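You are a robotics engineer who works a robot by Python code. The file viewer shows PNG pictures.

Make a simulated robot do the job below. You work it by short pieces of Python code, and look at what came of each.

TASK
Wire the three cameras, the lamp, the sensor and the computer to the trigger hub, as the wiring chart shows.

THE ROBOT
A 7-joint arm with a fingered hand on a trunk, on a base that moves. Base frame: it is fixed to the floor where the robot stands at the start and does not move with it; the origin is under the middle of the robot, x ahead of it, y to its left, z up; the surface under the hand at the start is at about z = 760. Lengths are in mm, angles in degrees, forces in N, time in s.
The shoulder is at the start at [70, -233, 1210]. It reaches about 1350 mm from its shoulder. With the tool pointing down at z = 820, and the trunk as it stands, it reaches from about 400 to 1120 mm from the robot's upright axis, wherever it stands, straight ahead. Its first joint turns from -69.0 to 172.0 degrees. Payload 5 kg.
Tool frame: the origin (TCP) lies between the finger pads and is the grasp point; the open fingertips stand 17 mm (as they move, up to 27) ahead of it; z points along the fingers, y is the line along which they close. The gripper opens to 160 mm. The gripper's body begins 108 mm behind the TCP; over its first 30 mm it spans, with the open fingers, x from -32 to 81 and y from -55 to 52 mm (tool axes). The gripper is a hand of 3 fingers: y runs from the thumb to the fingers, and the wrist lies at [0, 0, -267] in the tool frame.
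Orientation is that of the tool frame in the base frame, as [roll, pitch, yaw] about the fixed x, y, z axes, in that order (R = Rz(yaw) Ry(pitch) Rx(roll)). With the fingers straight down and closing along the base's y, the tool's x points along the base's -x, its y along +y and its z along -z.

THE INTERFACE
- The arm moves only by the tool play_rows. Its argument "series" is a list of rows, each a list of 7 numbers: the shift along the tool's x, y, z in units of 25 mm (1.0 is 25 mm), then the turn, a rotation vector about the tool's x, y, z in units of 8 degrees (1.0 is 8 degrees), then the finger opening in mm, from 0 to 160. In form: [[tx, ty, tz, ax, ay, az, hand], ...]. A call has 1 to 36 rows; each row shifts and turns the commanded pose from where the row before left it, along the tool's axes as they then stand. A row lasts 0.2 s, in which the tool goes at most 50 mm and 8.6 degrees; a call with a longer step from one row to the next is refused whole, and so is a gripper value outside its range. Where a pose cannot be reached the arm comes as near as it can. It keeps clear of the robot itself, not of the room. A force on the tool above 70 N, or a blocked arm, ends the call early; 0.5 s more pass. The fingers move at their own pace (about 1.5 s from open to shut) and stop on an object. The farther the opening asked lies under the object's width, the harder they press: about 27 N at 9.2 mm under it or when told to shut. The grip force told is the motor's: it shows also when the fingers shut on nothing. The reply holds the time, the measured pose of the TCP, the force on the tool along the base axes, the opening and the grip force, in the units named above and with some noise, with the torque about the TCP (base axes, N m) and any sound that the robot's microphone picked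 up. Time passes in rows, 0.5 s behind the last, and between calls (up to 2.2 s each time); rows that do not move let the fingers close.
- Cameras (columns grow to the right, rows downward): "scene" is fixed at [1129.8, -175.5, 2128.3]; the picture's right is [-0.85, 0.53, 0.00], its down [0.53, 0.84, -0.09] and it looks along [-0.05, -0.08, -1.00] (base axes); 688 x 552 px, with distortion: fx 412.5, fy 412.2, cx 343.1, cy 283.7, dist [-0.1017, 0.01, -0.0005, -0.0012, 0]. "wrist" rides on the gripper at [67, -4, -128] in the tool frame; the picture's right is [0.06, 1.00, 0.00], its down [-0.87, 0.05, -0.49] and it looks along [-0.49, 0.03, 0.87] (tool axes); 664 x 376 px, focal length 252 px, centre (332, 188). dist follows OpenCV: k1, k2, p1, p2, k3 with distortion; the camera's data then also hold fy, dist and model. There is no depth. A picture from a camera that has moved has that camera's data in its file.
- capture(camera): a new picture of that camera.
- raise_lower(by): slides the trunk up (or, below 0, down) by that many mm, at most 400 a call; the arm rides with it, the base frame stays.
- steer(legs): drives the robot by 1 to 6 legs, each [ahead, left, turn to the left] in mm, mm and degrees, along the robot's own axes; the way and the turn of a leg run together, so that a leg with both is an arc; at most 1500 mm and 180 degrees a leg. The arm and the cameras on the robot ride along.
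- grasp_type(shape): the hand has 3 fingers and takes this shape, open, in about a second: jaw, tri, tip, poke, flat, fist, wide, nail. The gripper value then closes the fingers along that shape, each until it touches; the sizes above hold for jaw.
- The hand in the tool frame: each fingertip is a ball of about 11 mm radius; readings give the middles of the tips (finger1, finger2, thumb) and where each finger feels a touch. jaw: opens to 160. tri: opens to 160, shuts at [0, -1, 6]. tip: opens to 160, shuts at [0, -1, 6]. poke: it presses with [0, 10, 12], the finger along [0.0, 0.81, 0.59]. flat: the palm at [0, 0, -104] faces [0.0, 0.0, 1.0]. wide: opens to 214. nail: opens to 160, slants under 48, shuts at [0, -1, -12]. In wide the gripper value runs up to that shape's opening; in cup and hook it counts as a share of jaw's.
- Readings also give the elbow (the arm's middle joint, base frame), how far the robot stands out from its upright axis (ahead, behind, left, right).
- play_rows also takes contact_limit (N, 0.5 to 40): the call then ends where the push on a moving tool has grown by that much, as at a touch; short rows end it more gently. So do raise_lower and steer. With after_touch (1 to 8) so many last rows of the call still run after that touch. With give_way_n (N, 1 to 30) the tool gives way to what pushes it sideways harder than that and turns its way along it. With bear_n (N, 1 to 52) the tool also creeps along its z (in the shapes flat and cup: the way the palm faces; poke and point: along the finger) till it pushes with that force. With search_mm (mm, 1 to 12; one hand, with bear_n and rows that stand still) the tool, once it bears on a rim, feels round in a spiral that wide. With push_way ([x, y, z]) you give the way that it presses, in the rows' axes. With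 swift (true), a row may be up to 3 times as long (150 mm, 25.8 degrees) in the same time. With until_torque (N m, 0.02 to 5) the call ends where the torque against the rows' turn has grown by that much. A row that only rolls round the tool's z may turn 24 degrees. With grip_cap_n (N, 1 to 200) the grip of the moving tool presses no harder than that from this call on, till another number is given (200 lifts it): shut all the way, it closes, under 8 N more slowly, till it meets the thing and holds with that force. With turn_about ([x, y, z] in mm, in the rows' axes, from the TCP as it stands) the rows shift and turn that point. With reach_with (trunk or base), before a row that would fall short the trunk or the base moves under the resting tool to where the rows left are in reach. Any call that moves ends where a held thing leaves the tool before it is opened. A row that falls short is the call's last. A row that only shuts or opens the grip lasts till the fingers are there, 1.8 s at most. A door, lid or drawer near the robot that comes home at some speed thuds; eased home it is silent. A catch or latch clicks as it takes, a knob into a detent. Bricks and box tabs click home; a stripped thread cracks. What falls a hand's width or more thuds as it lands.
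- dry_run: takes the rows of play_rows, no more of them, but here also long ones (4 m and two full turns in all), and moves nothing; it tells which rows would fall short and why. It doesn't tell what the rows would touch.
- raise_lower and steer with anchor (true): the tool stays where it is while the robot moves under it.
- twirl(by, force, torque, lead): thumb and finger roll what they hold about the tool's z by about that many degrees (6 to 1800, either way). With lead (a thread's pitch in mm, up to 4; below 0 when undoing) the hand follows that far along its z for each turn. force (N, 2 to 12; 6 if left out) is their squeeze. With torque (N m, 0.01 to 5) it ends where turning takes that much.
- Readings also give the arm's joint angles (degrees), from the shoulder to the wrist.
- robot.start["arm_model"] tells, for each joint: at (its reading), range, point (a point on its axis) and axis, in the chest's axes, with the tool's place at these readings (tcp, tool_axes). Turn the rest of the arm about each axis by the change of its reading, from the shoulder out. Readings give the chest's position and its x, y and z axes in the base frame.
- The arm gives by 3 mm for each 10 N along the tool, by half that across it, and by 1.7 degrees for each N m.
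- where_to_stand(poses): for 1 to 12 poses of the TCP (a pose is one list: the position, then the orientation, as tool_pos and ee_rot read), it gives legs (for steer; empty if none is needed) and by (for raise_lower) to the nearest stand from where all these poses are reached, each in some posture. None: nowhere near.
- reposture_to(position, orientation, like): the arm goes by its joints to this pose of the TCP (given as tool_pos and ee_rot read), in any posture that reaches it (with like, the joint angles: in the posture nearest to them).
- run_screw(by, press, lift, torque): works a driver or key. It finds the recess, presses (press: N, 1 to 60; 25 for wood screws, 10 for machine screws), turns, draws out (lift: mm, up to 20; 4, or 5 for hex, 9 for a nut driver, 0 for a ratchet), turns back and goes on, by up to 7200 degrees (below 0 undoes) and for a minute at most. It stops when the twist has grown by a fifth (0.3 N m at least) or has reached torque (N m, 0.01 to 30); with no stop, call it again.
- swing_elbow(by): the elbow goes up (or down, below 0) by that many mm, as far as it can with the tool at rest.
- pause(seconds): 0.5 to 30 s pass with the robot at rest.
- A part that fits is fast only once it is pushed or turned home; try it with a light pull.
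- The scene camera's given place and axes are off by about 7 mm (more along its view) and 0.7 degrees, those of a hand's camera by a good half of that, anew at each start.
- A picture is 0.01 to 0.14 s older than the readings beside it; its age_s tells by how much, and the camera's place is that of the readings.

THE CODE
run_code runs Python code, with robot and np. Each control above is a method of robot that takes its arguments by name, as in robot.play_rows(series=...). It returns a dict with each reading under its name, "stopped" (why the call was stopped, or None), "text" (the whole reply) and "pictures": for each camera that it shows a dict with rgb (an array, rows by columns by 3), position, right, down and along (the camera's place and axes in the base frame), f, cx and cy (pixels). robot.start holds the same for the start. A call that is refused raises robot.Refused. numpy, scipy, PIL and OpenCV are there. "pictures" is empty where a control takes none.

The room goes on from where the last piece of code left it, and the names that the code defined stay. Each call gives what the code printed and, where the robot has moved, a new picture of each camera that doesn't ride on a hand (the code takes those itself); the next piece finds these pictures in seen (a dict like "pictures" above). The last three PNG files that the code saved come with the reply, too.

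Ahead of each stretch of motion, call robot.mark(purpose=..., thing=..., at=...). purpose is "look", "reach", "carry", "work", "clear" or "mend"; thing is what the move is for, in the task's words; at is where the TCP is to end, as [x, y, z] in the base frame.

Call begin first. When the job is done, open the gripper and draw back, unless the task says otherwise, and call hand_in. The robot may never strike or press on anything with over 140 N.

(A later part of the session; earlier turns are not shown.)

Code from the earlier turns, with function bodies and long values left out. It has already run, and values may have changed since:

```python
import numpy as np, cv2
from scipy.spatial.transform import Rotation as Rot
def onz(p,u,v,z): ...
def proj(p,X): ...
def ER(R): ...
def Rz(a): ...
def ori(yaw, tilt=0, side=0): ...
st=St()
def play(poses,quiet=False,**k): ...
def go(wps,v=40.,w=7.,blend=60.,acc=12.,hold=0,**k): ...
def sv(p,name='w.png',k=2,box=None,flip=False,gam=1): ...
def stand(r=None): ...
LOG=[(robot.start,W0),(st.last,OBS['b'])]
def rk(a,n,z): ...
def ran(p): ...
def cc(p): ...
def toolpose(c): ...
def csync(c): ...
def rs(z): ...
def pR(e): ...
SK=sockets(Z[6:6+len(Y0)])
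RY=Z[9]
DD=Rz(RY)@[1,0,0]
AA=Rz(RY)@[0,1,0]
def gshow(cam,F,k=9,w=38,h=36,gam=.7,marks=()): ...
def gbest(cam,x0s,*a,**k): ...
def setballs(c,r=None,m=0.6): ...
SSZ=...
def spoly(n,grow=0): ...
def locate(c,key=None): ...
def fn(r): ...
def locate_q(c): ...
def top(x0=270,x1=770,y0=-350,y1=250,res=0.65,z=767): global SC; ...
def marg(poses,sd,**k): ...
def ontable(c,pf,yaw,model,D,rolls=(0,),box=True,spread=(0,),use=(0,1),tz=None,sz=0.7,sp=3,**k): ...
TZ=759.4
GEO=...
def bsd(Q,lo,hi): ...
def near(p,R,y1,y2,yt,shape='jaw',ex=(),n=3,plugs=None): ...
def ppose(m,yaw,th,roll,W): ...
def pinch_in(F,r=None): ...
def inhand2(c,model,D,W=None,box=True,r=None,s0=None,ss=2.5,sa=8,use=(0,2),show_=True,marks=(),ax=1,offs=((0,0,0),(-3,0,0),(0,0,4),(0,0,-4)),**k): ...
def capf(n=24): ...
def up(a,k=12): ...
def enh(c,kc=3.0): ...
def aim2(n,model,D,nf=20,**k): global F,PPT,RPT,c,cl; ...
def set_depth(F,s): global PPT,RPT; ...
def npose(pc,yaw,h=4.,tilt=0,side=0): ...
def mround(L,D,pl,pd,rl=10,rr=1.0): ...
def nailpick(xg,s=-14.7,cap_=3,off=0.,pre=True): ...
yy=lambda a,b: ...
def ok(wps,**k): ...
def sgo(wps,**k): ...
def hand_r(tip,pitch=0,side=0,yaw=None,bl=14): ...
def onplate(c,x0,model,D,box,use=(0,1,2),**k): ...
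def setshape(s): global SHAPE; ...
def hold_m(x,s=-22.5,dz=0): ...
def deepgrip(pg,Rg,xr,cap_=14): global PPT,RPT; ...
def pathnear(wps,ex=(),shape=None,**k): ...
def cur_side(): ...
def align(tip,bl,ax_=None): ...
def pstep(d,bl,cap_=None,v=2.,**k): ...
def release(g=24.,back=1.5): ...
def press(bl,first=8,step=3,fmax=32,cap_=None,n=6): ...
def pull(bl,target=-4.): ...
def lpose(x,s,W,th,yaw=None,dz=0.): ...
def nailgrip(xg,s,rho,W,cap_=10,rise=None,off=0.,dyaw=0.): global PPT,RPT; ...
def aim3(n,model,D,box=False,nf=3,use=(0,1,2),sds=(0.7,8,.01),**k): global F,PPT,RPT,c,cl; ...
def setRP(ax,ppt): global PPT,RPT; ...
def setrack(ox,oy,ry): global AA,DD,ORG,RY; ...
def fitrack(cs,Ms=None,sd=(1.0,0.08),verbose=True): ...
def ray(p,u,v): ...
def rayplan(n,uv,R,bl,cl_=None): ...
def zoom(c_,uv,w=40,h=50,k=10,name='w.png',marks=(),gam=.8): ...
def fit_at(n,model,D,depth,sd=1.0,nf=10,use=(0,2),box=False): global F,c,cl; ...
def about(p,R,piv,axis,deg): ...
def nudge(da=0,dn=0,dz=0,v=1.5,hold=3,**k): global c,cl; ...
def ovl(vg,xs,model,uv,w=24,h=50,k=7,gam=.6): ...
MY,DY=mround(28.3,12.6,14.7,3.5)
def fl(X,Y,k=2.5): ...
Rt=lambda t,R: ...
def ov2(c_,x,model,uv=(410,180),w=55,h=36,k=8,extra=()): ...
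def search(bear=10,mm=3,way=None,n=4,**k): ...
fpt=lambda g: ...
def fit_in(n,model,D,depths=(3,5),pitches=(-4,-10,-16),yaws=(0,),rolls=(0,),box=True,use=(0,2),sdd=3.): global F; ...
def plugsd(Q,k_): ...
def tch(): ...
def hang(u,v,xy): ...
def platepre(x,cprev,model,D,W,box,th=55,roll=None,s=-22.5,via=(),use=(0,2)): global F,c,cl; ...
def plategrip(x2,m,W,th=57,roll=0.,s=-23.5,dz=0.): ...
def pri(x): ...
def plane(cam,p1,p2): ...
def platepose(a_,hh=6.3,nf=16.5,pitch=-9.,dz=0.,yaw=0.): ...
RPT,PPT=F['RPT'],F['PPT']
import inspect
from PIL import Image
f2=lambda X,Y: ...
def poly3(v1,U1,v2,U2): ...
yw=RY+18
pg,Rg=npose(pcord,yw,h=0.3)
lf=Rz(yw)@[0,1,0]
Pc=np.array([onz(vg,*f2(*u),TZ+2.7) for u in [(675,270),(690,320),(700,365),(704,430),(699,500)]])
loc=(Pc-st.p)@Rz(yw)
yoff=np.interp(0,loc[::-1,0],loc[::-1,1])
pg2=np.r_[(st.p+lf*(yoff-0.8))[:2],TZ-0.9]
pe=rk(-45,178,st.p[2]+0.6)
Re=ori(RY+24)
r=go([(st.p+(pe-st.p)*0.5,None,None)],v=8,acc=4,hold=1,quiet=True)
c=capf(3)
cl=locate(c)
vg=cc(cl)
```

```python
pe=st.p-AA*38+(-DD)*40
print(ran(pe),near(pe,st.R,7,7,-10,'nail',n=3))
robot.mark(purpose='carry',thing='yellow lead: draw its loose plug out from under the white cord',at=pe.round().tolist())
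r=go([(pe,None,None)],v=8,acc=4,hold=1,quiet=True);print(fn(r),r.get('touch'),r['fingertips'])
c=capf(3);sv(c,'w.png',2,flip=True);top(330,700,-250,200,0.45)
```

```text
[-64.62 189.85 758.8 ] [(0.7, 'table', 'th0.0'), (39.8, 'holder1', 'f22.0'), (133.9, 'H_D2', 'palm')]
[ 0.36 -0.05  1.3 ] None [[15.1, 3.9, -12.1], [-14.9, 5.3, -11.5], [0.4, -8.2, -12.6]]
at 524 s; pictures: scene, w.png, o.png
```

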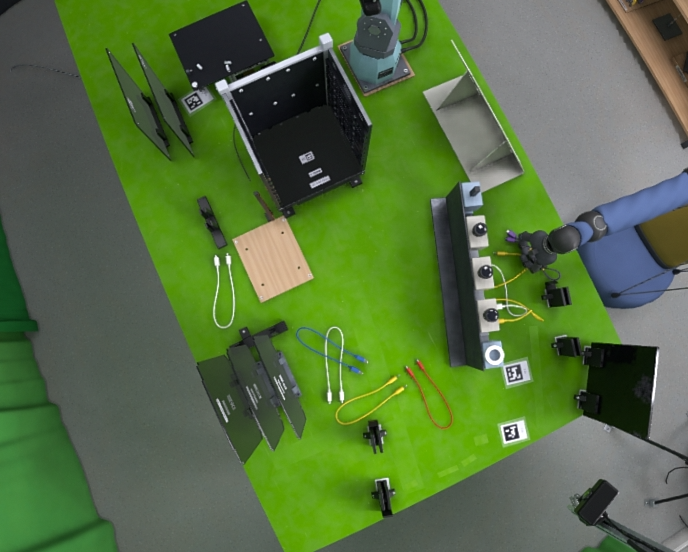

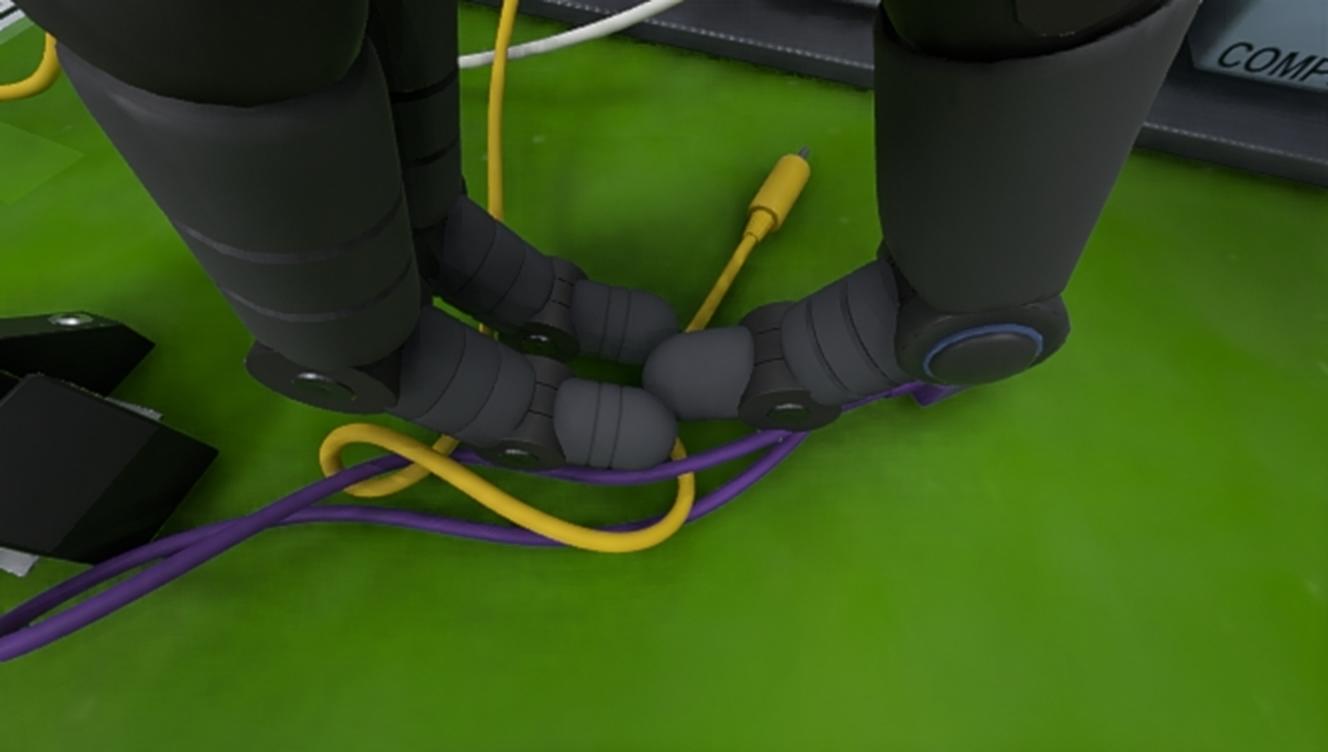

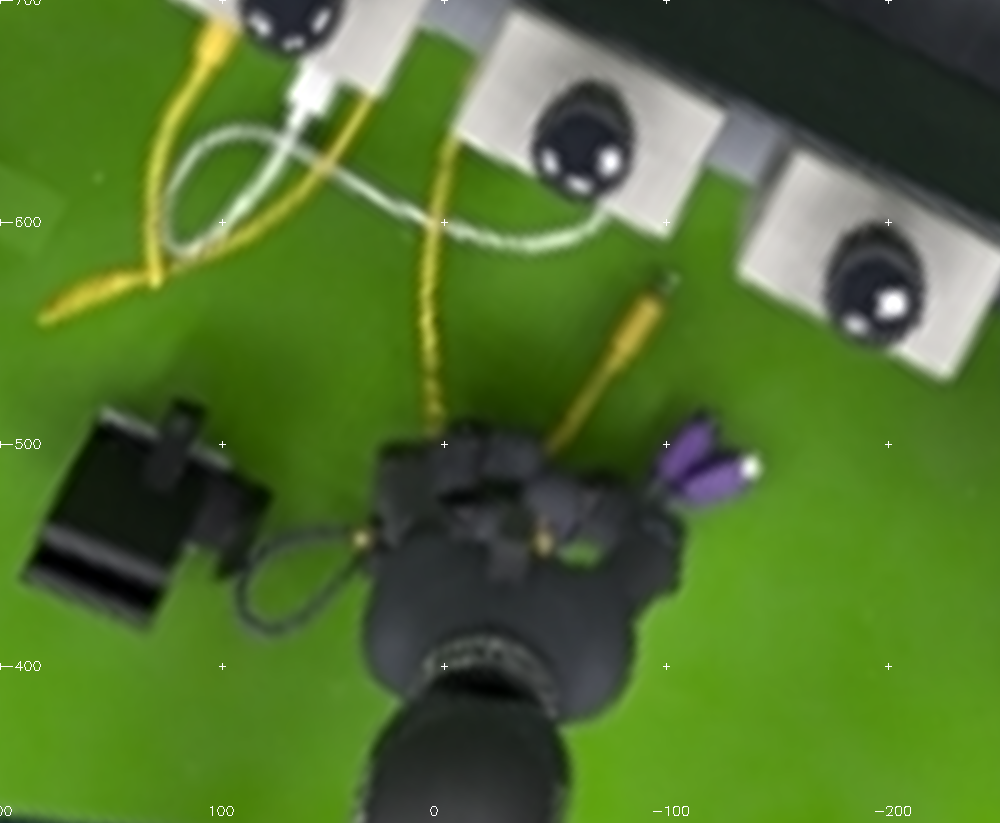

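```python
vg=cc(c);pf=np.array(onz(vg,*f2(797,160),TZ+6.3));pr=np.array(onz(vg,*f2(764,216),TZ+6.3));yw=np.degrees(np.arctan2(*(pf-pr)[1::-1]));print(ran(pf),yw-RY)
ph,Rh=npose(pf+Rz(yw)@[-34,0,0],yw+3,h=24)
robot.mark(purpose='reach',thing='yellow lead plug for CAM B TRIG',at=(ph-[0,0,25]).round().tolist())
wps=[(st.p+[0,0,4],None,12),(st.p+[0,0,26],None,21.6),(ph,Rh,21.6)]
print(pathnear(wps,shape='nail',v=14,blend=12))
r=sgo(wps,v=14,acc=5,blend=12,hold=2,quiet=True);print(fn(r),r['fingertips'])
c=capf(8);cl=locate(c);sv(c,'w.png',2,flip=True);LOG.append((st.last,c))
```

```text
[-78.43  80.19 765.7 ] -6.097122141367933
[('table', (12.1, 'th0.0')), ('holder1', (33.9, 'f12.0')), ('H_D2', (48.8, 'f20.75')), ('H_T3', (65.7, 'f21.75'))]
10 clear (67, 'holder1') | every row is in reach
[ 0.19 -0.41 -0.08] [[14.6, 21.5, -11.6], [-14.8, 21.2, -11.9], [0.5, -22.5, -13.6]]
sockets ['H_D3', 'H_SENS'] shift [ 0.56 -0.61 -0.08  0.01  0.01  0.  ] res 0.037527195531424695
at 526 s; pictures: scene, w.png
```

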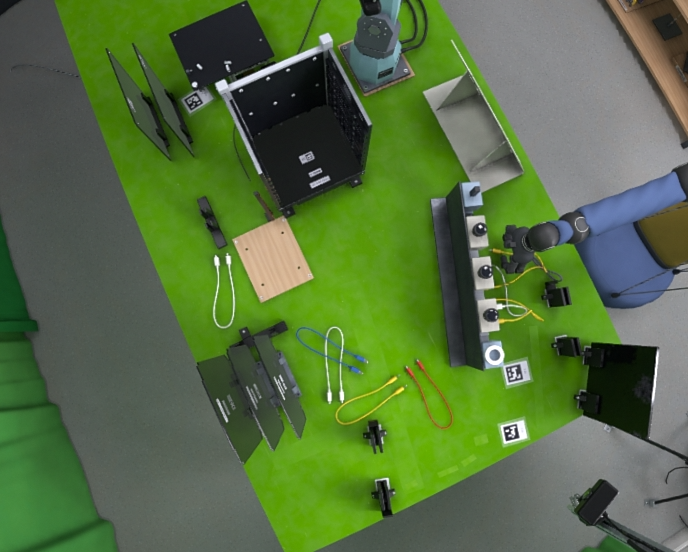

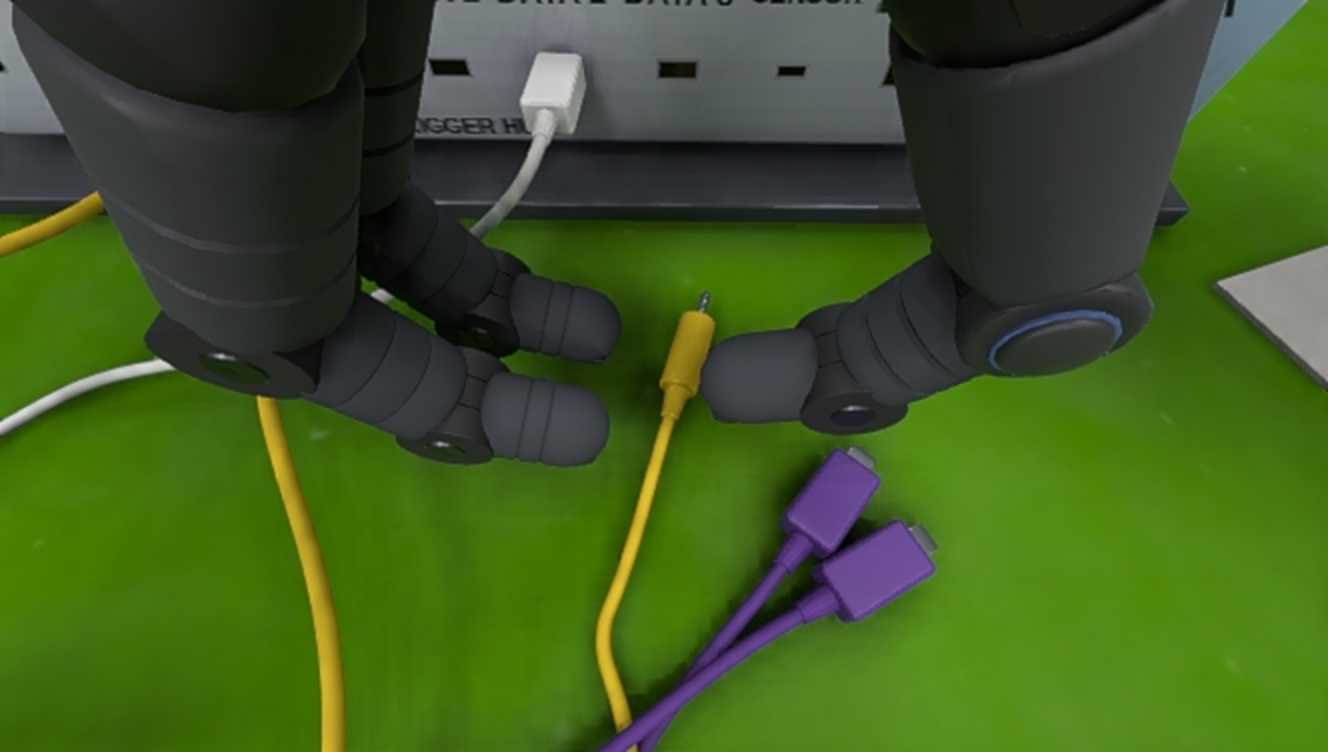

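```python
vg=cc(cl);pf=np.array(onz(vg,*f2(698,318),TZ+6.3));pr=np.array(onz(vg,*f2(679,380),TZ+6.3));yw=np.degrees(np.arctan2(*(pf-pr)[1::-1]))
F=ontable(cl,pf,yw,MY,DY,box=False,spread=(-1.5,0,1.5),use=(0,1,2));xg=F['x'].copy();print(xg[3]-RY)
for u in [(836,450),(878,480),(783,520),(860,452),(900,522)]: print(Rz(xg[3]).T@(np.array(onz(vg,*f2(*u),TZ+10))-xg[:3]))
pg,Rg=npose(xg[:3]+Rz(xg[3])@[-23,0.8,0],xg[3],h=-0.8);print(near(pg,Rg,21.3,21.3,-21.8,'nail',n=3))
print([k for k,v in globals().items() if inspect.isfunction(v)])
```

```text
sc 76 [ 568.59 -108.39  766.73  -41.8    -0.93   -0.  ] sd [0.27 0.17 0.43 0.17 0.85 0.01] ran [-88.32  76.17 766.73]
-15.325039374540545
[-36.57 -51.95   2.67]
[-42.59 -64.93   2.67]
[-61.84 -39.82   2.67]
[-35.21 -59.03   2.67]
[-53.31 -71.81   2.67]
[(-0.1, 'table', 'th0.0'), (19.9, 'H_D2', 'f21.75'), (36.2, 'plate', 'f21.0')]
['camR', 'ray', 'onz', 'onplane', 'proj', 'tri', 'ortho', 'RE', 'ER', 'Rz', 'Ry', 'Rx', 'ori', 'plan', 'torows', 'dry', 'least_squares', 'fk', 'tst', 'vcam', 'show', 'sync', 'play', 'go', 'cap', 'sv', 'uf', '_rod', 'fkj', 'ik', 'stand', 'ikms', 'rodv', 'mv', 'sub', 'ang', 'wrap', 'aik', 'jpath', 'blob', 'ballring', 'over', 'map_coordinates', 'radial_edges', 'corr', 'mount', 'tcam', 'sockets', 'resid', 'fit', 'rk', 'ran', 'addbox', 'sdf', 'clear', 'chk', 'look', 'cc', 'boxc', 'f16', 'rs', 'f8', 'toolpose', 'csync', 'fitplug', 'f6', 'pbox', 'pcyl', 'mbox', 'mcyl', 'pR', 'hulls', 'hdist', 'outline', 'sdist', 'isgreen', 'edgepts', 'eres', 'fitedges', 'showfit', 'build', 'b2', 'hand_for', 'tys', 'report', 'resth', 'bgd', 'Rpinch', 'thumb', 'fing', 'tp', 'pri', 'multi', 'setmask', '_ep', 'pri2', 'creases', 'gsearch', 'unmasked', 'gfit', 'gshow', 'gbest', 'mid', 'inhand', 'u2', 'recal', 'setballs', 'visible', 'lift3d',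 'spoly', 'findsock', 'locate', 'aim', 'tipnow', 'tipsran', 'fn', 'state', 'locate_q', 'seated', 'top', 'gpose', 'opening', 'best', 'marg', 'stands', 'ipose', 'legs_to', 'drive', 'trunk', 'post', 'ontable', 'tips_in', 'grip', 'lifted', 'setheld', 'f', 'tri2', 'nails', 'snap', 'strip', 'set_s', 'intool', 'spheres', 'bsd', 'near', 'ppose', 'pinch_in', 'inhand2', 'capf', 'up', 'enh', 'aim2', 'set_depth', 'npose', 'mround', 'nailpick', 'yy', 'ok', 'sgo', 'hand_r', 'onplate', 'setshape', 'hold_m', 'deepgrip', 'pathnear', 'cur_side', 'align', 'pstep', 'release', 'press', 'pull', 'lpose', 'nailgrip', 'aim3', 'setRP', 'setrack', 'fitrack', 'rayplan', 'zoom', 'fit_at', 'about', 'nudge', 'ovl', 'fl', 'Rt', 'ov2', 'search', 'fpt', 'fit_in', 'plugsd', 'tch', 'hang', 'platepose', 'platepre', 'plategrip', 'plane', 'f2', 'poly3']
at 526 s; pictures: f.png
```

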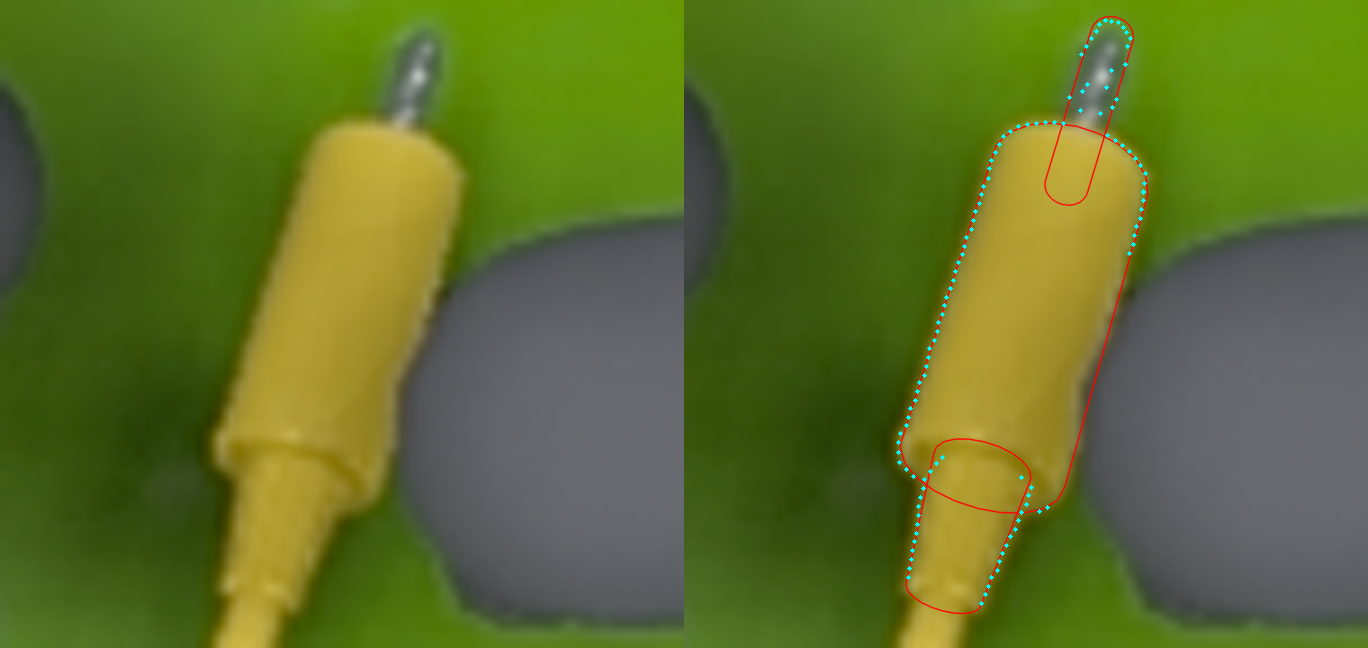

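```python
print(GEO)
for r_,c_ in LOG:
    if r_['shape']=='nail': print(r_['time_s'],ran(r_['tool_pos']).round(1),r_['fingertips'],r_.get('touch'),r_['finger_force'],fn(r_).round(1),r_.get('heard'))
```

```text
{'jaw': {'f': [(21, 6), (41.9, -10.6), (57, -50), (36, -104)], 't': [(-21.5, 5), (-34.3, -16), (-58, -53), (-36, -104)]}, 'nail': {'f': [(31.5, -11.2), (59, -19.6), (74.4, -61.3), (36, -104)], 't': [(-33.8, -12.7), (-58.2, -21.6), (-72.2, -62.2), (-36, -104)]}}
23.6 [-158.   176.   842.4] [[14.6, 31.5, -11.2], [-15.0, 31.8, -10.9], [0.4, -33.8, -12.7]] None 0.0 [-0.8  0.8 -0.6] None
161.2 [-257.3 -195.8 1130.9] [[15.7, 90.5, 6.7], [-15.2, 90.3, 6.0], [-0.5, -91.1, 4.9]] None 0.0 [ 0.   0.1 -0.2] None
163.7 [-394.1 -121.8  935.6] [[14.9, 66.6, 7.5], [-15.8, 66.8, 6.5], [-0.3, -68.1, 6.1]] None 0.2 [-0.3  0.2 -0.4] None
166.6 [-601.3 -181.8  782. ] [[14.7, 20.7, -11.5], [-16.1, 21.8, -12.0], [0.1, -24.5, -13.0]] None 0.1 [-0.   0.4 -0.4] None
171.5 [-579.8 -172.7  781.9] [[14.7, 7.3, -13.1], [-15.0, 11.8, -10.8], [-0.1, -14.3, -13.0]] [None, [-8.7, 4.3, -1.9], [-7.0, -6.9, -1.6]] 5.1 [-0.3  0.2  0.1] None
174.2 [-595.2 -158.   766.5] [[14.9, 20.4, -12.5], [-14.2, 21.5, -12.2], [0.3, -23.7, -12.9]] None 0.2 [0.2 0.1 0.1] None
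178.0 [-599.9 -160.2  773.1] [[14.4, 14.5, -11.7], [-15.4, 12.5, -12.6], [0.2, -16.6, -12.3]] [[12.9, 4.8, -9.3], [-13.9, 4.3, -9.2], [-0.6, -6.7, -9.0]] 2.9 [0.2 0.3 1. ] None
179.8 [-587.1 -160.8  881.2] [[14.9, 7.7, -11.6], [-15.6, 7.7, -12.5], [-0.7, -10.8, -13.1]] None 3.0 [-0.3  0.4  0.4] thud
235.5 [-110.9   49.9  793.4] [[14.7, 11.0, -12.0], [-14.3, 11.7, -11.8], [-0.1, -14.7, -12.8]] [[10.4, 5.3, -2.3], [-13.2, 5.3, -2.2], [-1.3, -7.5, -1.4]] 9.9 [-0.1 -0.2  0. ] None
292.2 [-179.7  103.2  775.6] [[15.5, 24.1, -12.0], [-15.1, 22.4, -12.2], [-0.5, -30.3, -13.4]] None 0.0 [-0.3 -0.  -0.2] None
301.1 [142.3  68.1 901. ] [[15.6, 10.1, -11.7], [-13.2, 12.6, -12.4], [0.3, -14.8, -12.7]] [[9.0, 1.6, -2.1], [-10.5, 3.6, -3.3], [-4.9, -7.4, -3.2]] 10.0 [ 0.1  0.1 -0.6] None
302.4 [139.8  56.7 902.4] [[15.6, 10.1, -11.7], [-13.2, 12.6, -12.4], [0.3, -14.8, -12.7]] [[9.1, 2.4, -2.1], [-11.2, 3.9, -3.0], [-5.2, -7.6, -3.6]] 10.1 [ 0.5 -0.3 -0.1] None
312.4 [142.2  44.1 903.1] [[15.6, 9.9, -11.3], [-15.4, 12.2, -10.8], [-0.2, -14.6, -13.7]] [[8.7, 2.8, -0.9], [-12.2, 3.3, -4.0], [-4.3, -6.9, -3.2]] 8.3 [ 0.2 -0.  -0.5] None
312.4 [142.2  44.1 903.1] [[15.6, 9.9, -11.3], [-15.4, 12.2, -10.8], [-0.2, -14.6, -13.7]] [[8.7, 2.8, -0.9], [-12.2, 3.3, -4.0], [-4.3, -6.9, -3.2]] 8.3 [ 0.2 -0.  -0.5] None
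312.4 [142.2  44.1 903.1] [[15.6, 9.9, -11.3], [-15.4, 12.2, -10.8], [-0.2, -14.6, -13.7]] [[8.7, 2.8, -0.9], [-12.2, 3.3, -4.0], [-4.3, -6.9, -3.2]] 8.3 [ 0.2 -0.  -0.5] None
359.1 [102.9 -20.4 964.3] [[15.2, 63.4, 6.8], [-14.4, 62.7, 6.8], [-0.2, -64.8, 4.3]] None 0.0 [ 0.2 -0.1  0.8] None
360.9 [101.8 -18.7 913.5] [[14.7, 62.3, 6.3], [-14.5, 62.1, 7.3], [0.3, -63.0, 5.1]] None 0.0 [-0.2  0.4 -0.2] None
380.0 [101.6 -22.2 912.7] [[14.9, 46.9, 6.8], [-14.9, 46.4, 6.9], [0.5, -49.8, 4.7]] [[8.7, 48.0, 3.2], [-7.5, 47.7, 5.0], [0.5, -40.3, 5.7]] 0.0 [  0.7 -11.   -1.4] None
381.7 [102.8 -26.7 917.1] [[14.3, 46.7, 5.7], [-15.4, 47.5, 5.7], [0.0, -47.4, 4.7]] [[7.8, 47.8, 3.2], [-8.3, 48.0, 4.9], [-0.5, -37.8, 4.2]] 0.1 [ -0.7 -11.7  -4.3] None
383.0 [103.2 -26.7 920.3] [[14.7, 49.6, 6.4], [-15.2, 49.3, 5.6], [-0.1, -46.8, 4.8]] [[7.8, 52.3, 3.7], [-8.8, 50.1, 4.4], [0.3, -36.9, 3.3]] 0.0 [-0.1 -4.4 -2.1] None
385.9 [103.3 -32.  919.6] [[15.4, 49.7, 5.9], [-14.7, 50.8, 6.7], [-0.5, -50.8, 4.6]] [[8.3, 52.3, 4.4], [-7.6, 50.6, 5.3], None] 0.0 [0.5 3.8 0.7] None
390.9 [102.1 -40.5 920.2] [[15.1, 47.3, 5.4], [-13.4, 47.8, 5.9], [-0.5, -50.8, 4.6]] [[8.4, 47.7, 5.0], [-8.4, 48.6, 5.2], None] 0.1 [-0.4  5.5  0.3] None
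395.2 [103.  -20.3 958.7] [[15.0, 73.5, 5.7], [-15.6, 71.5, 5.8], [0.0, -73.4, 4.9]] [[8.5, 72.8, 5.7], [-8.3, 72.9, 4.0], None] 0.0 [ 0.2  0.1 -0.1] None
396.5 [100.2 -28.1 965.8] [[15.0, 73.5, 5.7], [-15.6, 71.5, 5.8], [-0.7, -74.4, 5.5]] [[8.4, 73.1, 3.9], [-8.5, 73.4, 3.6], None] 0.1 [ 0.4 -0.2 -0.1] None
399.4 [100.7 -35.6 965.3] [[15.3, 72.4, 7.1], [-14.9, 73.5, 5.6], [-0.7, -74.4, 5.5]] [[7.6, 73.7, 4.4], [-8.1, 74.2, 3.9], None] 0.0 [ 1.   3.3 -1.1] None
430.7 [-416.8 -210.1  880.6] [[14.5, 89.5, 5.9], [-15.4, 90.9, 5.8], [0.5, -91.2, 4.5]] None 0.0 [ 0.3 -0.5  0.2] None
436.7 [-466.9 -267.6  786.8] [[15.0, 18.6, -11.0], [-14.9, 18.0, -11.0], [-0.2, -22.0, -13.4]] None 0.0 [ 0.1 -0.1  0. ] None
440.0 [-441.7 -242.7  758.8] [[15.8, 19.2, -12.4], [-15.5, 19.5, -12.1], [-0.5, -19.0, -13.7]] [None, None, [2.8, -22.2, -3.1]] 0.0 [-0.4  0.7 -0.2] None
442.4 [-430.8 -227.8  760.8] [[15.8, 19.2, -12.4], [-15.5, 19.5, -12.1], [-0.5, -19.0, -13.7]] [None, None, [6.1, -39.8, -8.9]] 0.0 [-0.9  0.1  0.7] None
443.9 [-429.6 -229.2  762.1] [[15.4, 13.0, -12.0], [-15.0, 11.5, -13.0], [-0.8, -15.9, -13.7]] [[11.1, 5.1, -9.2], [-14.7, 4.3, -7.8], [0.4, -7.3, -10.1]] 10.3 [-0.9  0.4 -0.2] None
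476.9 [-183.8   25.5  780.3] [[15.0, 13.2, -10.3], [-15.2, 11.8, -12.2], [0.5, -14.0, -13.1]] [[10.9, 6.4, -6.3], [-12.2, 3.7, -5.9], [-3.3, -5.7, -5.6]] 10.4 [ 0.4  4.3 -0.5] None
526.4 [-76.7 114.6 784.5] [[14.6, 21.5, -11.6], [-14.8, 21.2, -11.9], [0.5, -22.5, -13.6]] None 0.2 [ 0.2 -0.4 -0.1] None
at 526 s; pictures: none, as the robot has not moved
```

```python
r=nailgrip(xg,-22.5,6.3,12.6,cap_=10,rise=1.8)
c=capf(8);cl=locate(c);LOG.append((st.last,c));zoom(cl,f2(660,350),w=50,h=50,k=8,name='z.png');print(ran(toolpose(cl)[0]))
```

```text
down [-0.34  0.07  1.03] [553.8, -94.6, 760.0] [[14.6, 21.5, -11.6], [-14.8, 21.2, -11.9], [0.5, -22.5, -13.6]] None
down [-0.37  0.48  2.12] [[17.2, 18.7, -1.1], None, [0.2, -23.6, -0.6]]
shut [-0.31  1.07 -0.4 ] [553.7, -93.8, 760.8] 0.0 [[15.5, 12.9, -11.6], [-14.9, 15.1, -11.3], [0.1, -16.1, -13.3]] [None, [-16.3, 4.7, -7.3], [-1.3, -5.7, -8.0]]
sockets [] shift [0. 0. 0. 0. 0. 0.] res None
[-83.51  94.26 759.66]
at 530 s; pictures: scene, z.png
```

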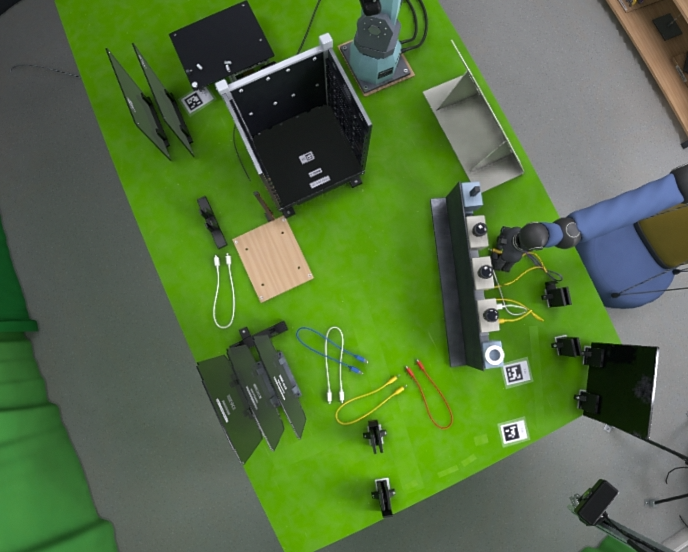

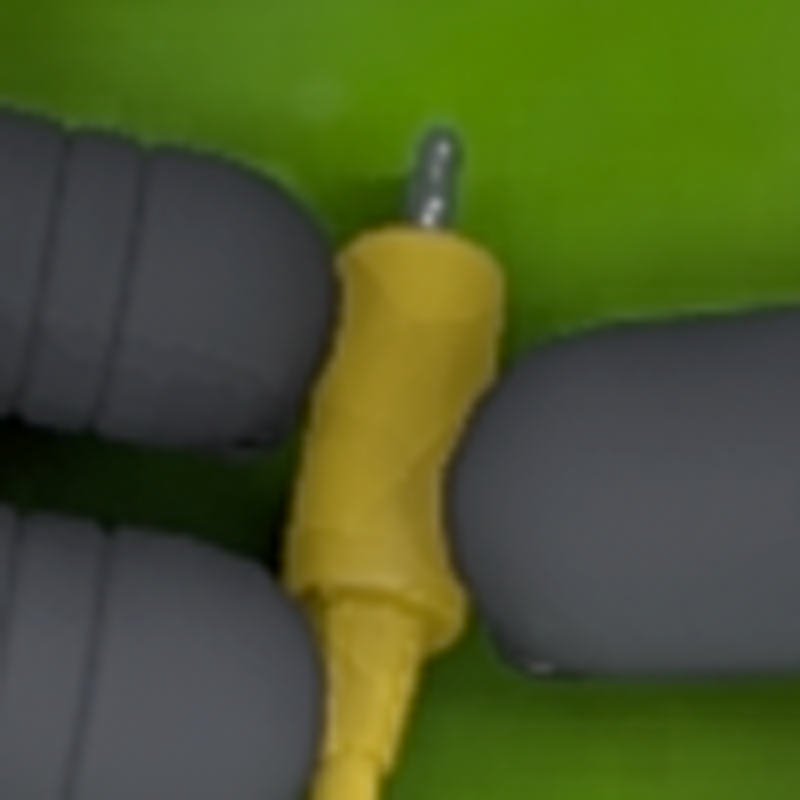

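```python
r=play([(st.p,st.R,0.)]*2,grip_cap_n=10,quiet=True);print(fn(r),r['finger_force'],r['fingertips'],r.get('touch'))
c=capf(8);cl=locate(c);LOG.append((st.last,c));zoom(cl,f2(660,350),w=50,h=50,k=8,name='z.png');print(ran(toolpose(cl)[0]))
```

```text
[0.63 0.51 1.35] 4.7 [[14.9, 10.6, -11.7], [-14.7, 13.4, -10.8], [-0.2, -15.3, -13.7]] [[13.8, 3.0, -6.5], [-14.9, 3.5, -8.4], [0.7, -6.3, -8.1]]
sockets [] shift [0. 0. 0. 0. 0. 0.] res None
[-83.57  94.15 759.75]
at 531 s; pictures: scene, z.png
```

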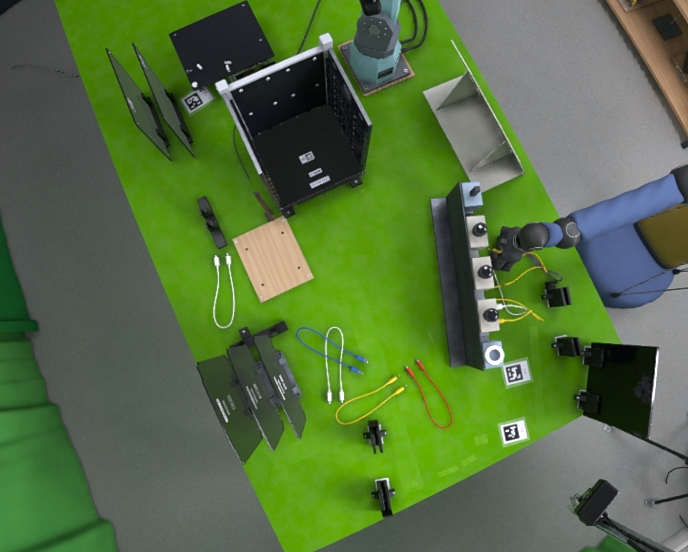

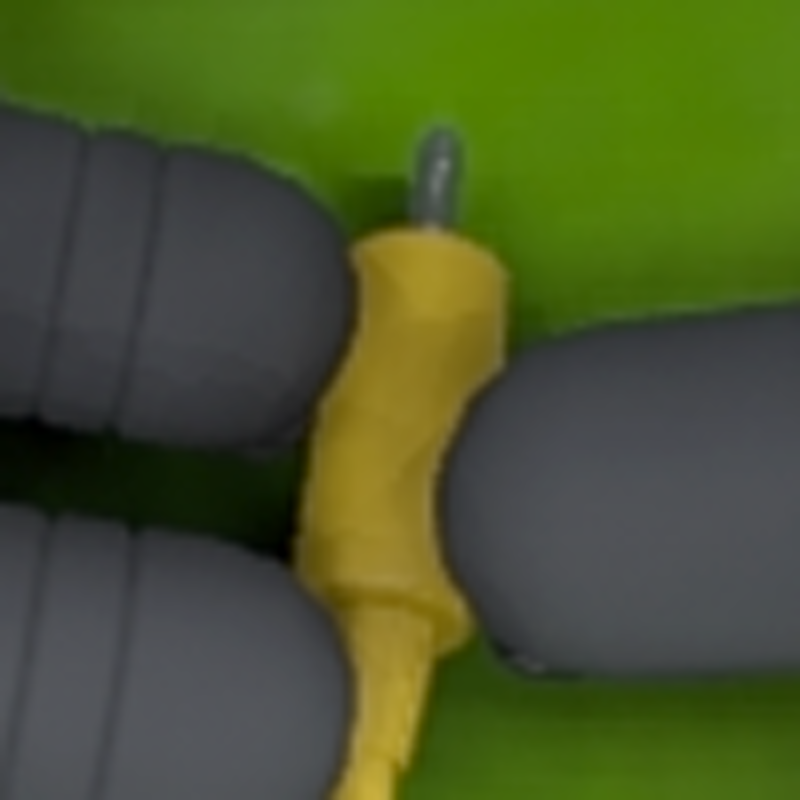

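```python
robot.mark(purpose='carry',thing='yellow lead plug for CAM B TRIG',at=rk(22,40,901).round().tolist())
p=st.p.copy();r=play([(p+[0,0,z],st.R,0.) for z in (0.8,1.6,2.4,3.2,4.5,7,11,15,15)],grip_cap_n=10,quiet=True);print(fn(r),r['finger_force'],r['fingertips'],r.get('touch'))
c=capf(8);cl=locate(c);LOG.append((st.last,c));zoom(cl,f2(660,350),w=50,h=50,k=8,name='z.png');print(ran(toolpose(cl)[0]))
```

```text
[-0.63  0.58 -1.3 ] 10.3 [[15.0, 9.8, -12.5], [-15.0, 11.2, -12.2], [-0.2, -15.3, -13.7]] [[11.4, 2.9, -2.9], [-15.2, 5.3, -8.3], [-3.2, -5.5, -5.8]]
sockets ['H_D3', 'H_SENS', 'H_LINK'] shift [ 0.7  -2.01 -0.59  0.02  0.03  0.02] res 0.13219199955665317
[-81.53  96.54 773.96]
at 533 s; pictures: scene, z.png
```

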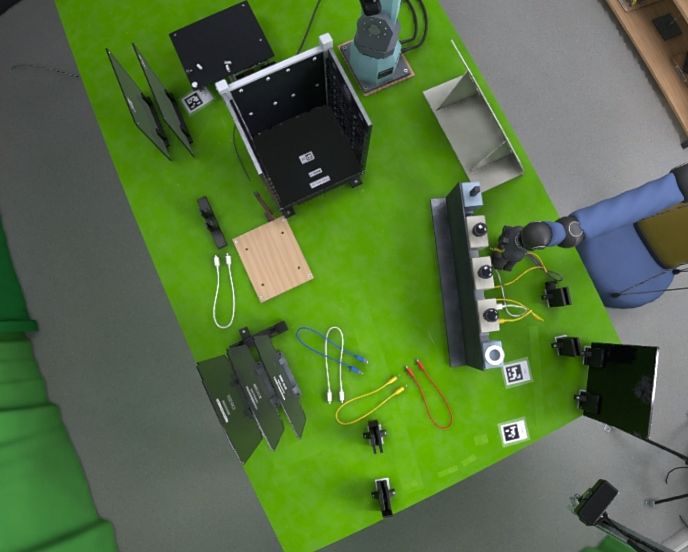

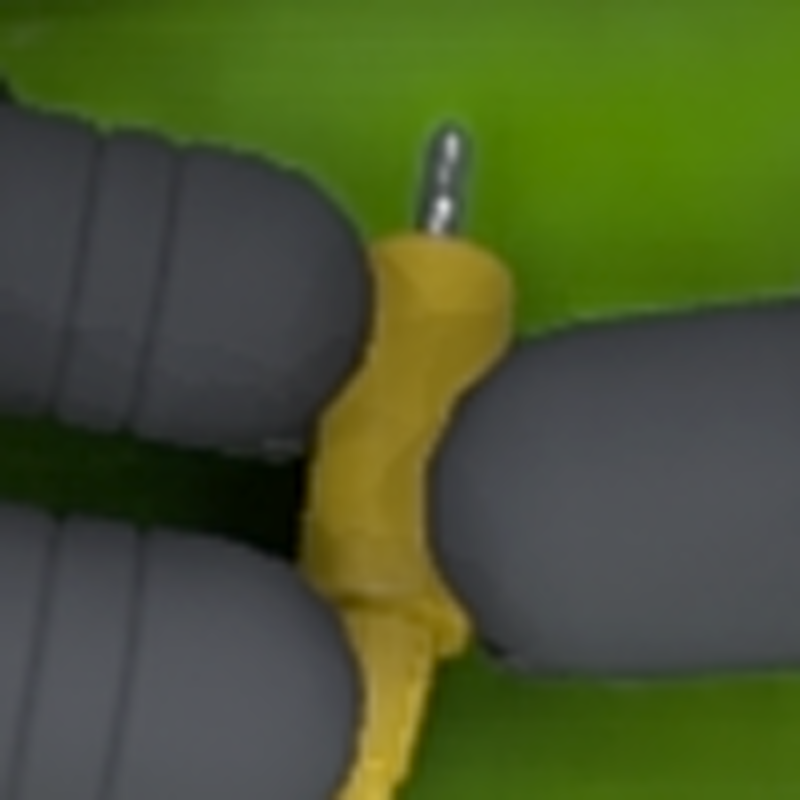

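```python
S_=SK['B_TRIG'];setRP([-1,0,-0.1],[-21,-1.5,-6])
aim3('B_TRIG',MY,DY,nf=6,sds=(3,8,.01))
p_,R_=align(S_-DD*12,14.7);print(ran(p_),ER(R_),marg([(p_,R_),(p_+DD*24,R_)],stand()));print(near(p_+DD*22,R_,10,11,-15,'nail',n=4))
```

```text
sockets ['H_D3', 'H_SENS', 'H_LINK'] shift [ 0.7  -2.   -0.58  0.02  0.03  0.02] res 0.1331013134447403
sc 36 ypr [-18.29   2.92   0.1 ] sd [0.32 0.27 0.53 0.18 0.75 0.01] PPT [-24.4   -1.75  -3.06] [-1.   -0.05  0.06]
tip minus socket (a,n,z) [-116.41   59.55 -130.06]
[ 22.66  50.94 902.03] [179.58   3.32 156.44] [np.float64(24.0), np.float64(24.0)]
[(5.5, 'tops', 'f20.0'), (21.3, 'A_DATA', 'f21.25'), (24.0, 'lens124', 'f22.0'), (27.4, 'lens0', 'th1.25')]
at 533 s; pictures: w.png, f.png
```

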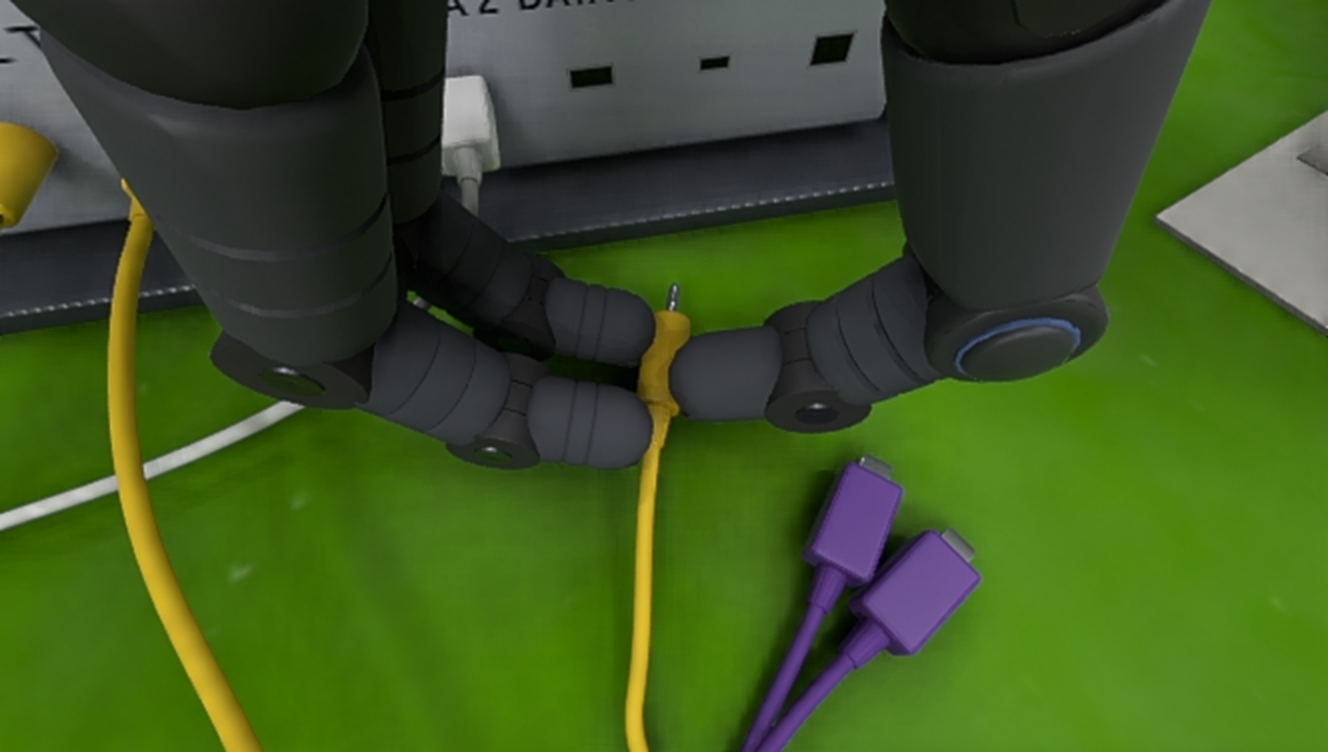

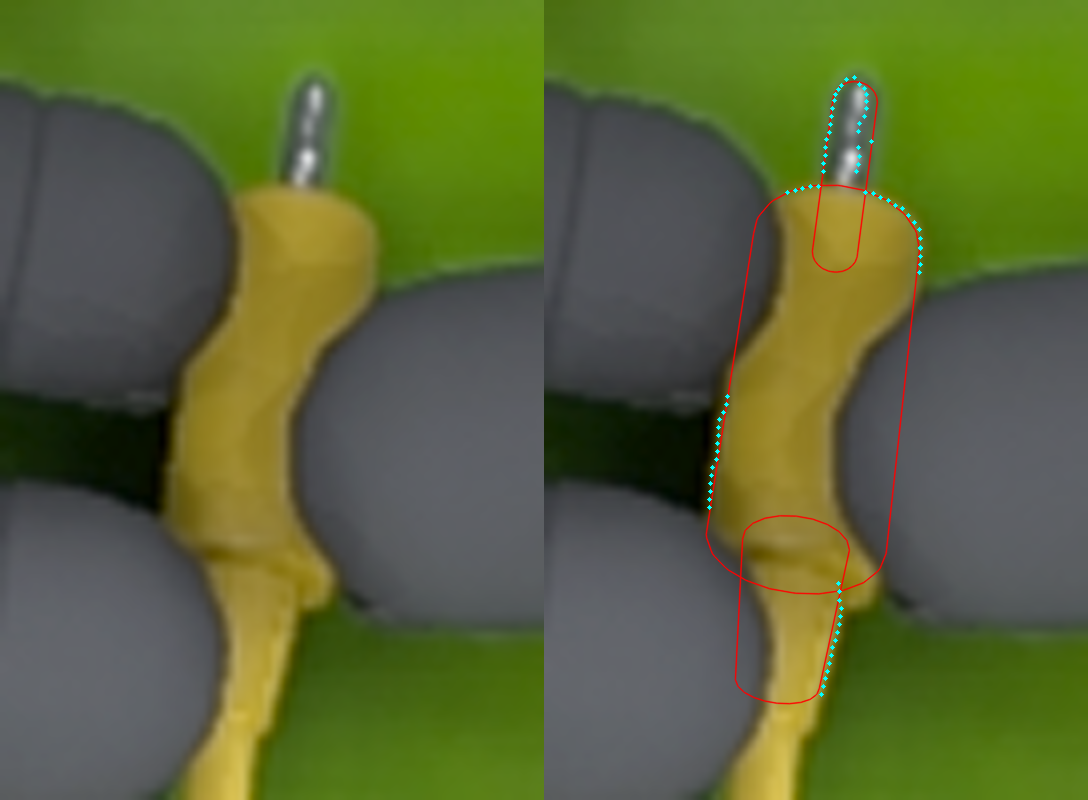

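```python
def aim4(n,model,D,box=False,nf=6,use=(0,1,2),zs=(-5,1.2),new=True,ps=(0,-4),roll=None,sx=3,quiet=False):
    global RPT,PPT,c,cl,F
    if new: c=capf(nf);LOG.append((st.last,c));cl=locate_q(c)
    sv(c,'w.png',2,flip=True);vg=cc(cl);pT,RT=toolpose(cl);setballs(cl)
    R0=RT@RPT;t0=pT+RT@PPT;e0=Rot.from_matrix(R0).as_euler('ZYX',degrees=True)
    def pri(x):
        R=pR(x[3:]);o=RT.T@(x[:3]-pT);ax=RT.T@R[:,0];m=o-ax*o[0]/ax[0]
        return [(R0.T@(x[:3]-t0))[0]/sx,(x[3]-e0[0])/8,(x[4]-e0[1])/6,(x[5]-e0[2])/(5 if box else .01),(m[2]-zs[0])/zs[1]]
    d=(t0-vg['position']);d/=np.linalg.norm(d)
    F=gbest(vg,[np.r_[t0+d*k,e0+[0,p,0]] for k in (0,-2.5,-5,2) for p in ps],model,D,pri,box=box,use=use);x=F['x']
    RPT,PPT=RT.T@pR(x[3:]),RT.T@(x[:3]-pT);F.update(RPT=RPT,PPT=PPT,cam=vg);csync(cl)
    Image.fromarray(gshow(vg,F,marks=proj(vg,spoly(n))[:-1] if len(SSZ[n])>1 else proj(vg,SK[n]),w=34,h=52,k=8)).save('f.png')
    print('sc %.0f'%F['sc'],'ypr',x[3:]-[RY,0,0],'sd',F['sd'],'PPT',PPT,RPT[:,0]);print('tip minus socket (a,n,z)',ran(x[:3]+pR(x[3:])@[D[3],0,0])-ran(SK[n]))
setRP([-1,-0.05,-0.04],[-21.5,-1.75,-5.5]);aim4('B_TRIG',MY,DY,new=False)
```

```text
sc 53 ypr [-18.81  -1.33   0.11] sd [0.24 0.2  0.39 0.14 0.73 0.01] PPT [-21.32  -1.96  -7.64] [-1.   -0.06 -0.02]
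tip minus socket (a,n,z) [-115.93   62.64 -124.41]
at 533 s; pictures: w.png, f.png
```

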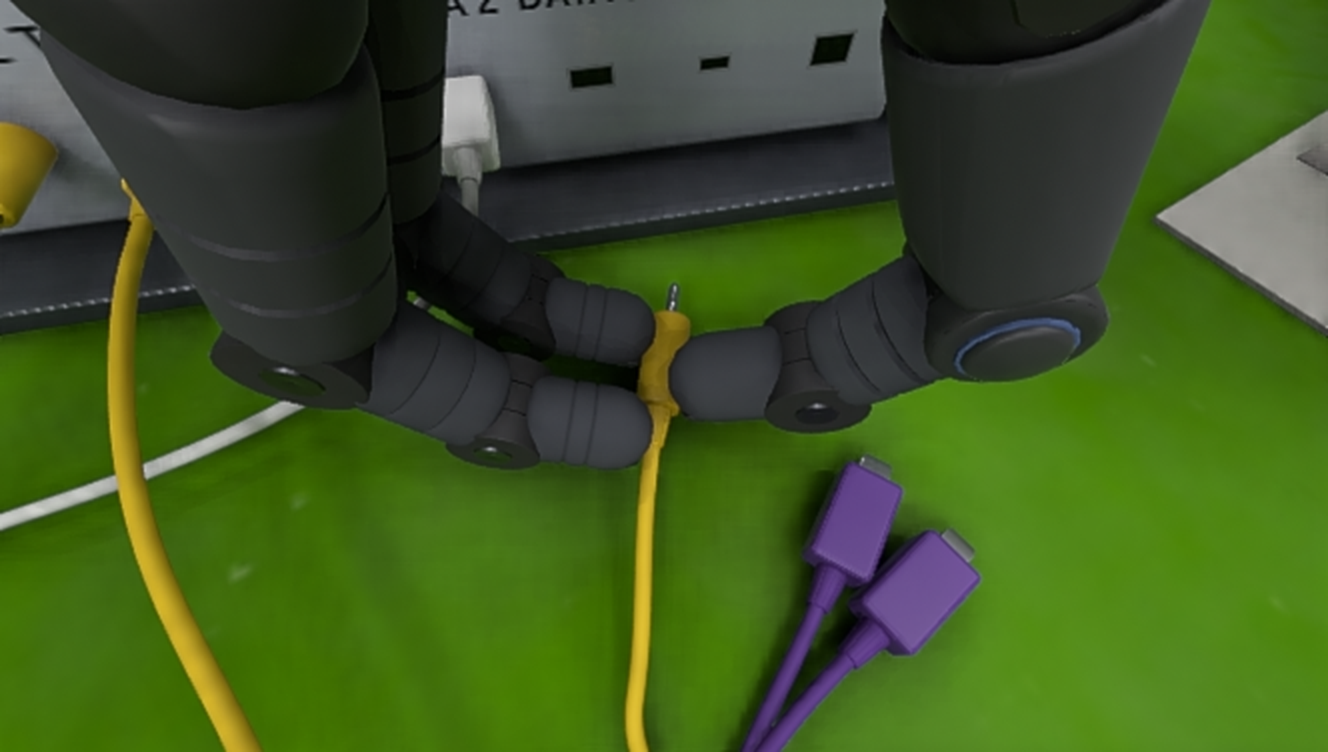

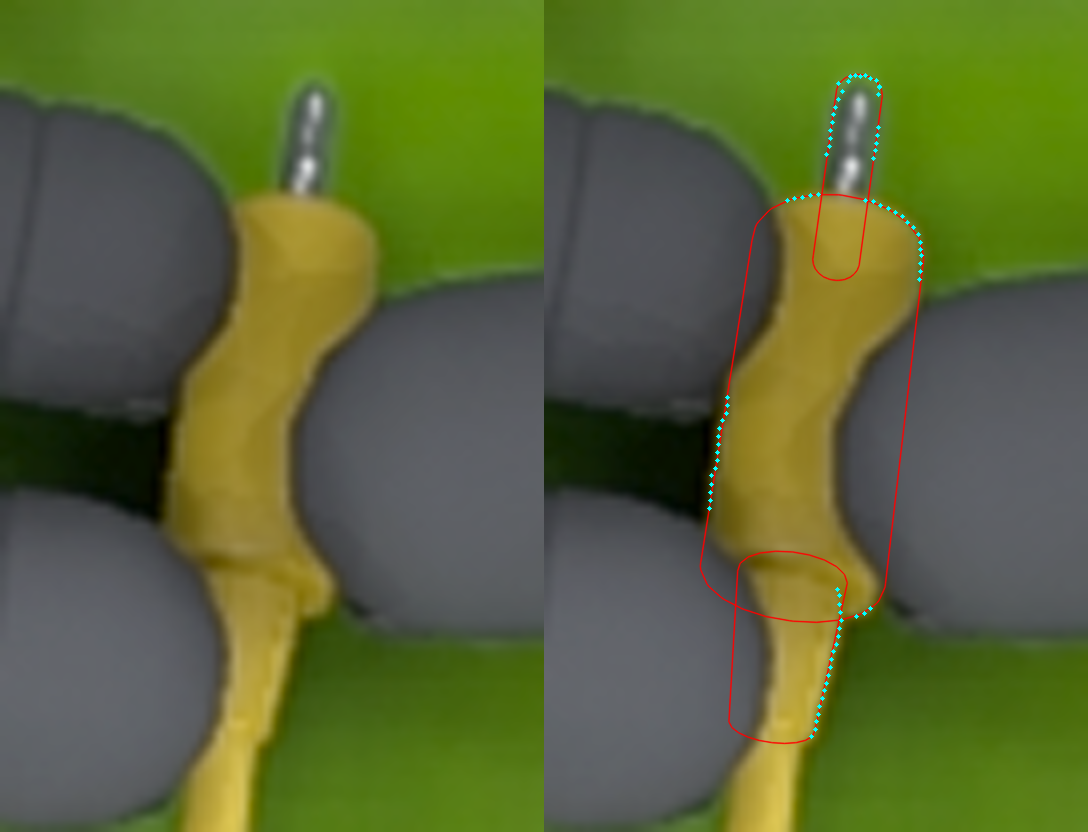

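```python
keep=(RPT.copy(),PPT.copy(),cl,c)
rr,c0=[(a,b) for a,b in LOG if abs(a['time_s']-531)<0.8][-1];last=st.last;st.last=rr;c=cl=c0
aim4('B_TRIG',MY,DY,new=False);print(rr['touch'],rr['tool_pos'],F['x'][2])
st.last=last;RPT,PPT,cl,c=keep;csync(cl)
p_,R_=align(S_-DD*13,14.7)
wps=[(st.p+[0,0,45]-DD*6,None,None),(rk(-40,92,880),R_,None),(p_-DD*18,R_,None),(p_,R_,None)]
print(pathnear(wps,v=16,blend=25),marg([(p_,R_),(p_+DD*24,R_)],stand()))
robot.mark(purpose='carry',thing='yellow lead plug for CAM B TRIG',at=(p_+DD*24).round().tolist())
r=sgo(wps,v=16,acc=5,blend=25,hold=2,quiet=True);print(fn(r),r['finger_force'],r['fingertips'],r.get('touch'))
aim4('B_TRIG',MY,DY,zs=(-6,1.5))
```

```text
sc 53 ypr [-17.38   4.05   0.11] sd [0.38 0.32 0.62 0.14 0.59 0.01] PPT [-22.36  -1.34  -6.19] [-1.   -0.04  0.08]
tip minus socket (a,n,z) [-117.22   58.98 -141.4 ]
[[13.8, 3.0, -6.5], [-14.9, 3.5, -8.4], [0.7, -6.3, -8.1]] [553.7, -93.9, 760.9] 766.1206435093128
[('A_DATA', (19.3, 'f21.25')), ('H_D2', (22.1, 'f21.25')), ('tops', (25.0, 'f20.0')), ('table', (27.3, 'th0.0'))] [np.float64(24.0), np.float64(24.0)]
16 clear (32, 'lens0') | every row is in reach
[ 0.07 -0.04 -0.3 ] 9.9 [[15.0, 9.8, -12.5], [-15.4, 12.6, -11.2], [-0.2, -15.3, -13.7]] [[11.6, 3.1, -3.3], [-14.7, 4.5, -7.4], [-2.5, -5.8, -7.4]]
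sc 46 ypr [ 0.2   3.23 -0.13] sd [0.46 0.18 0.65 0.16 0.64 0.01] PPT [-21.83  -1.93  -6.75] [-1.   -0.05  0.04]
tip minus socket (a,n,z) [ 0.64 12.6  -1.06]
at 536 s; pictures: scene, w.png, f.png
```

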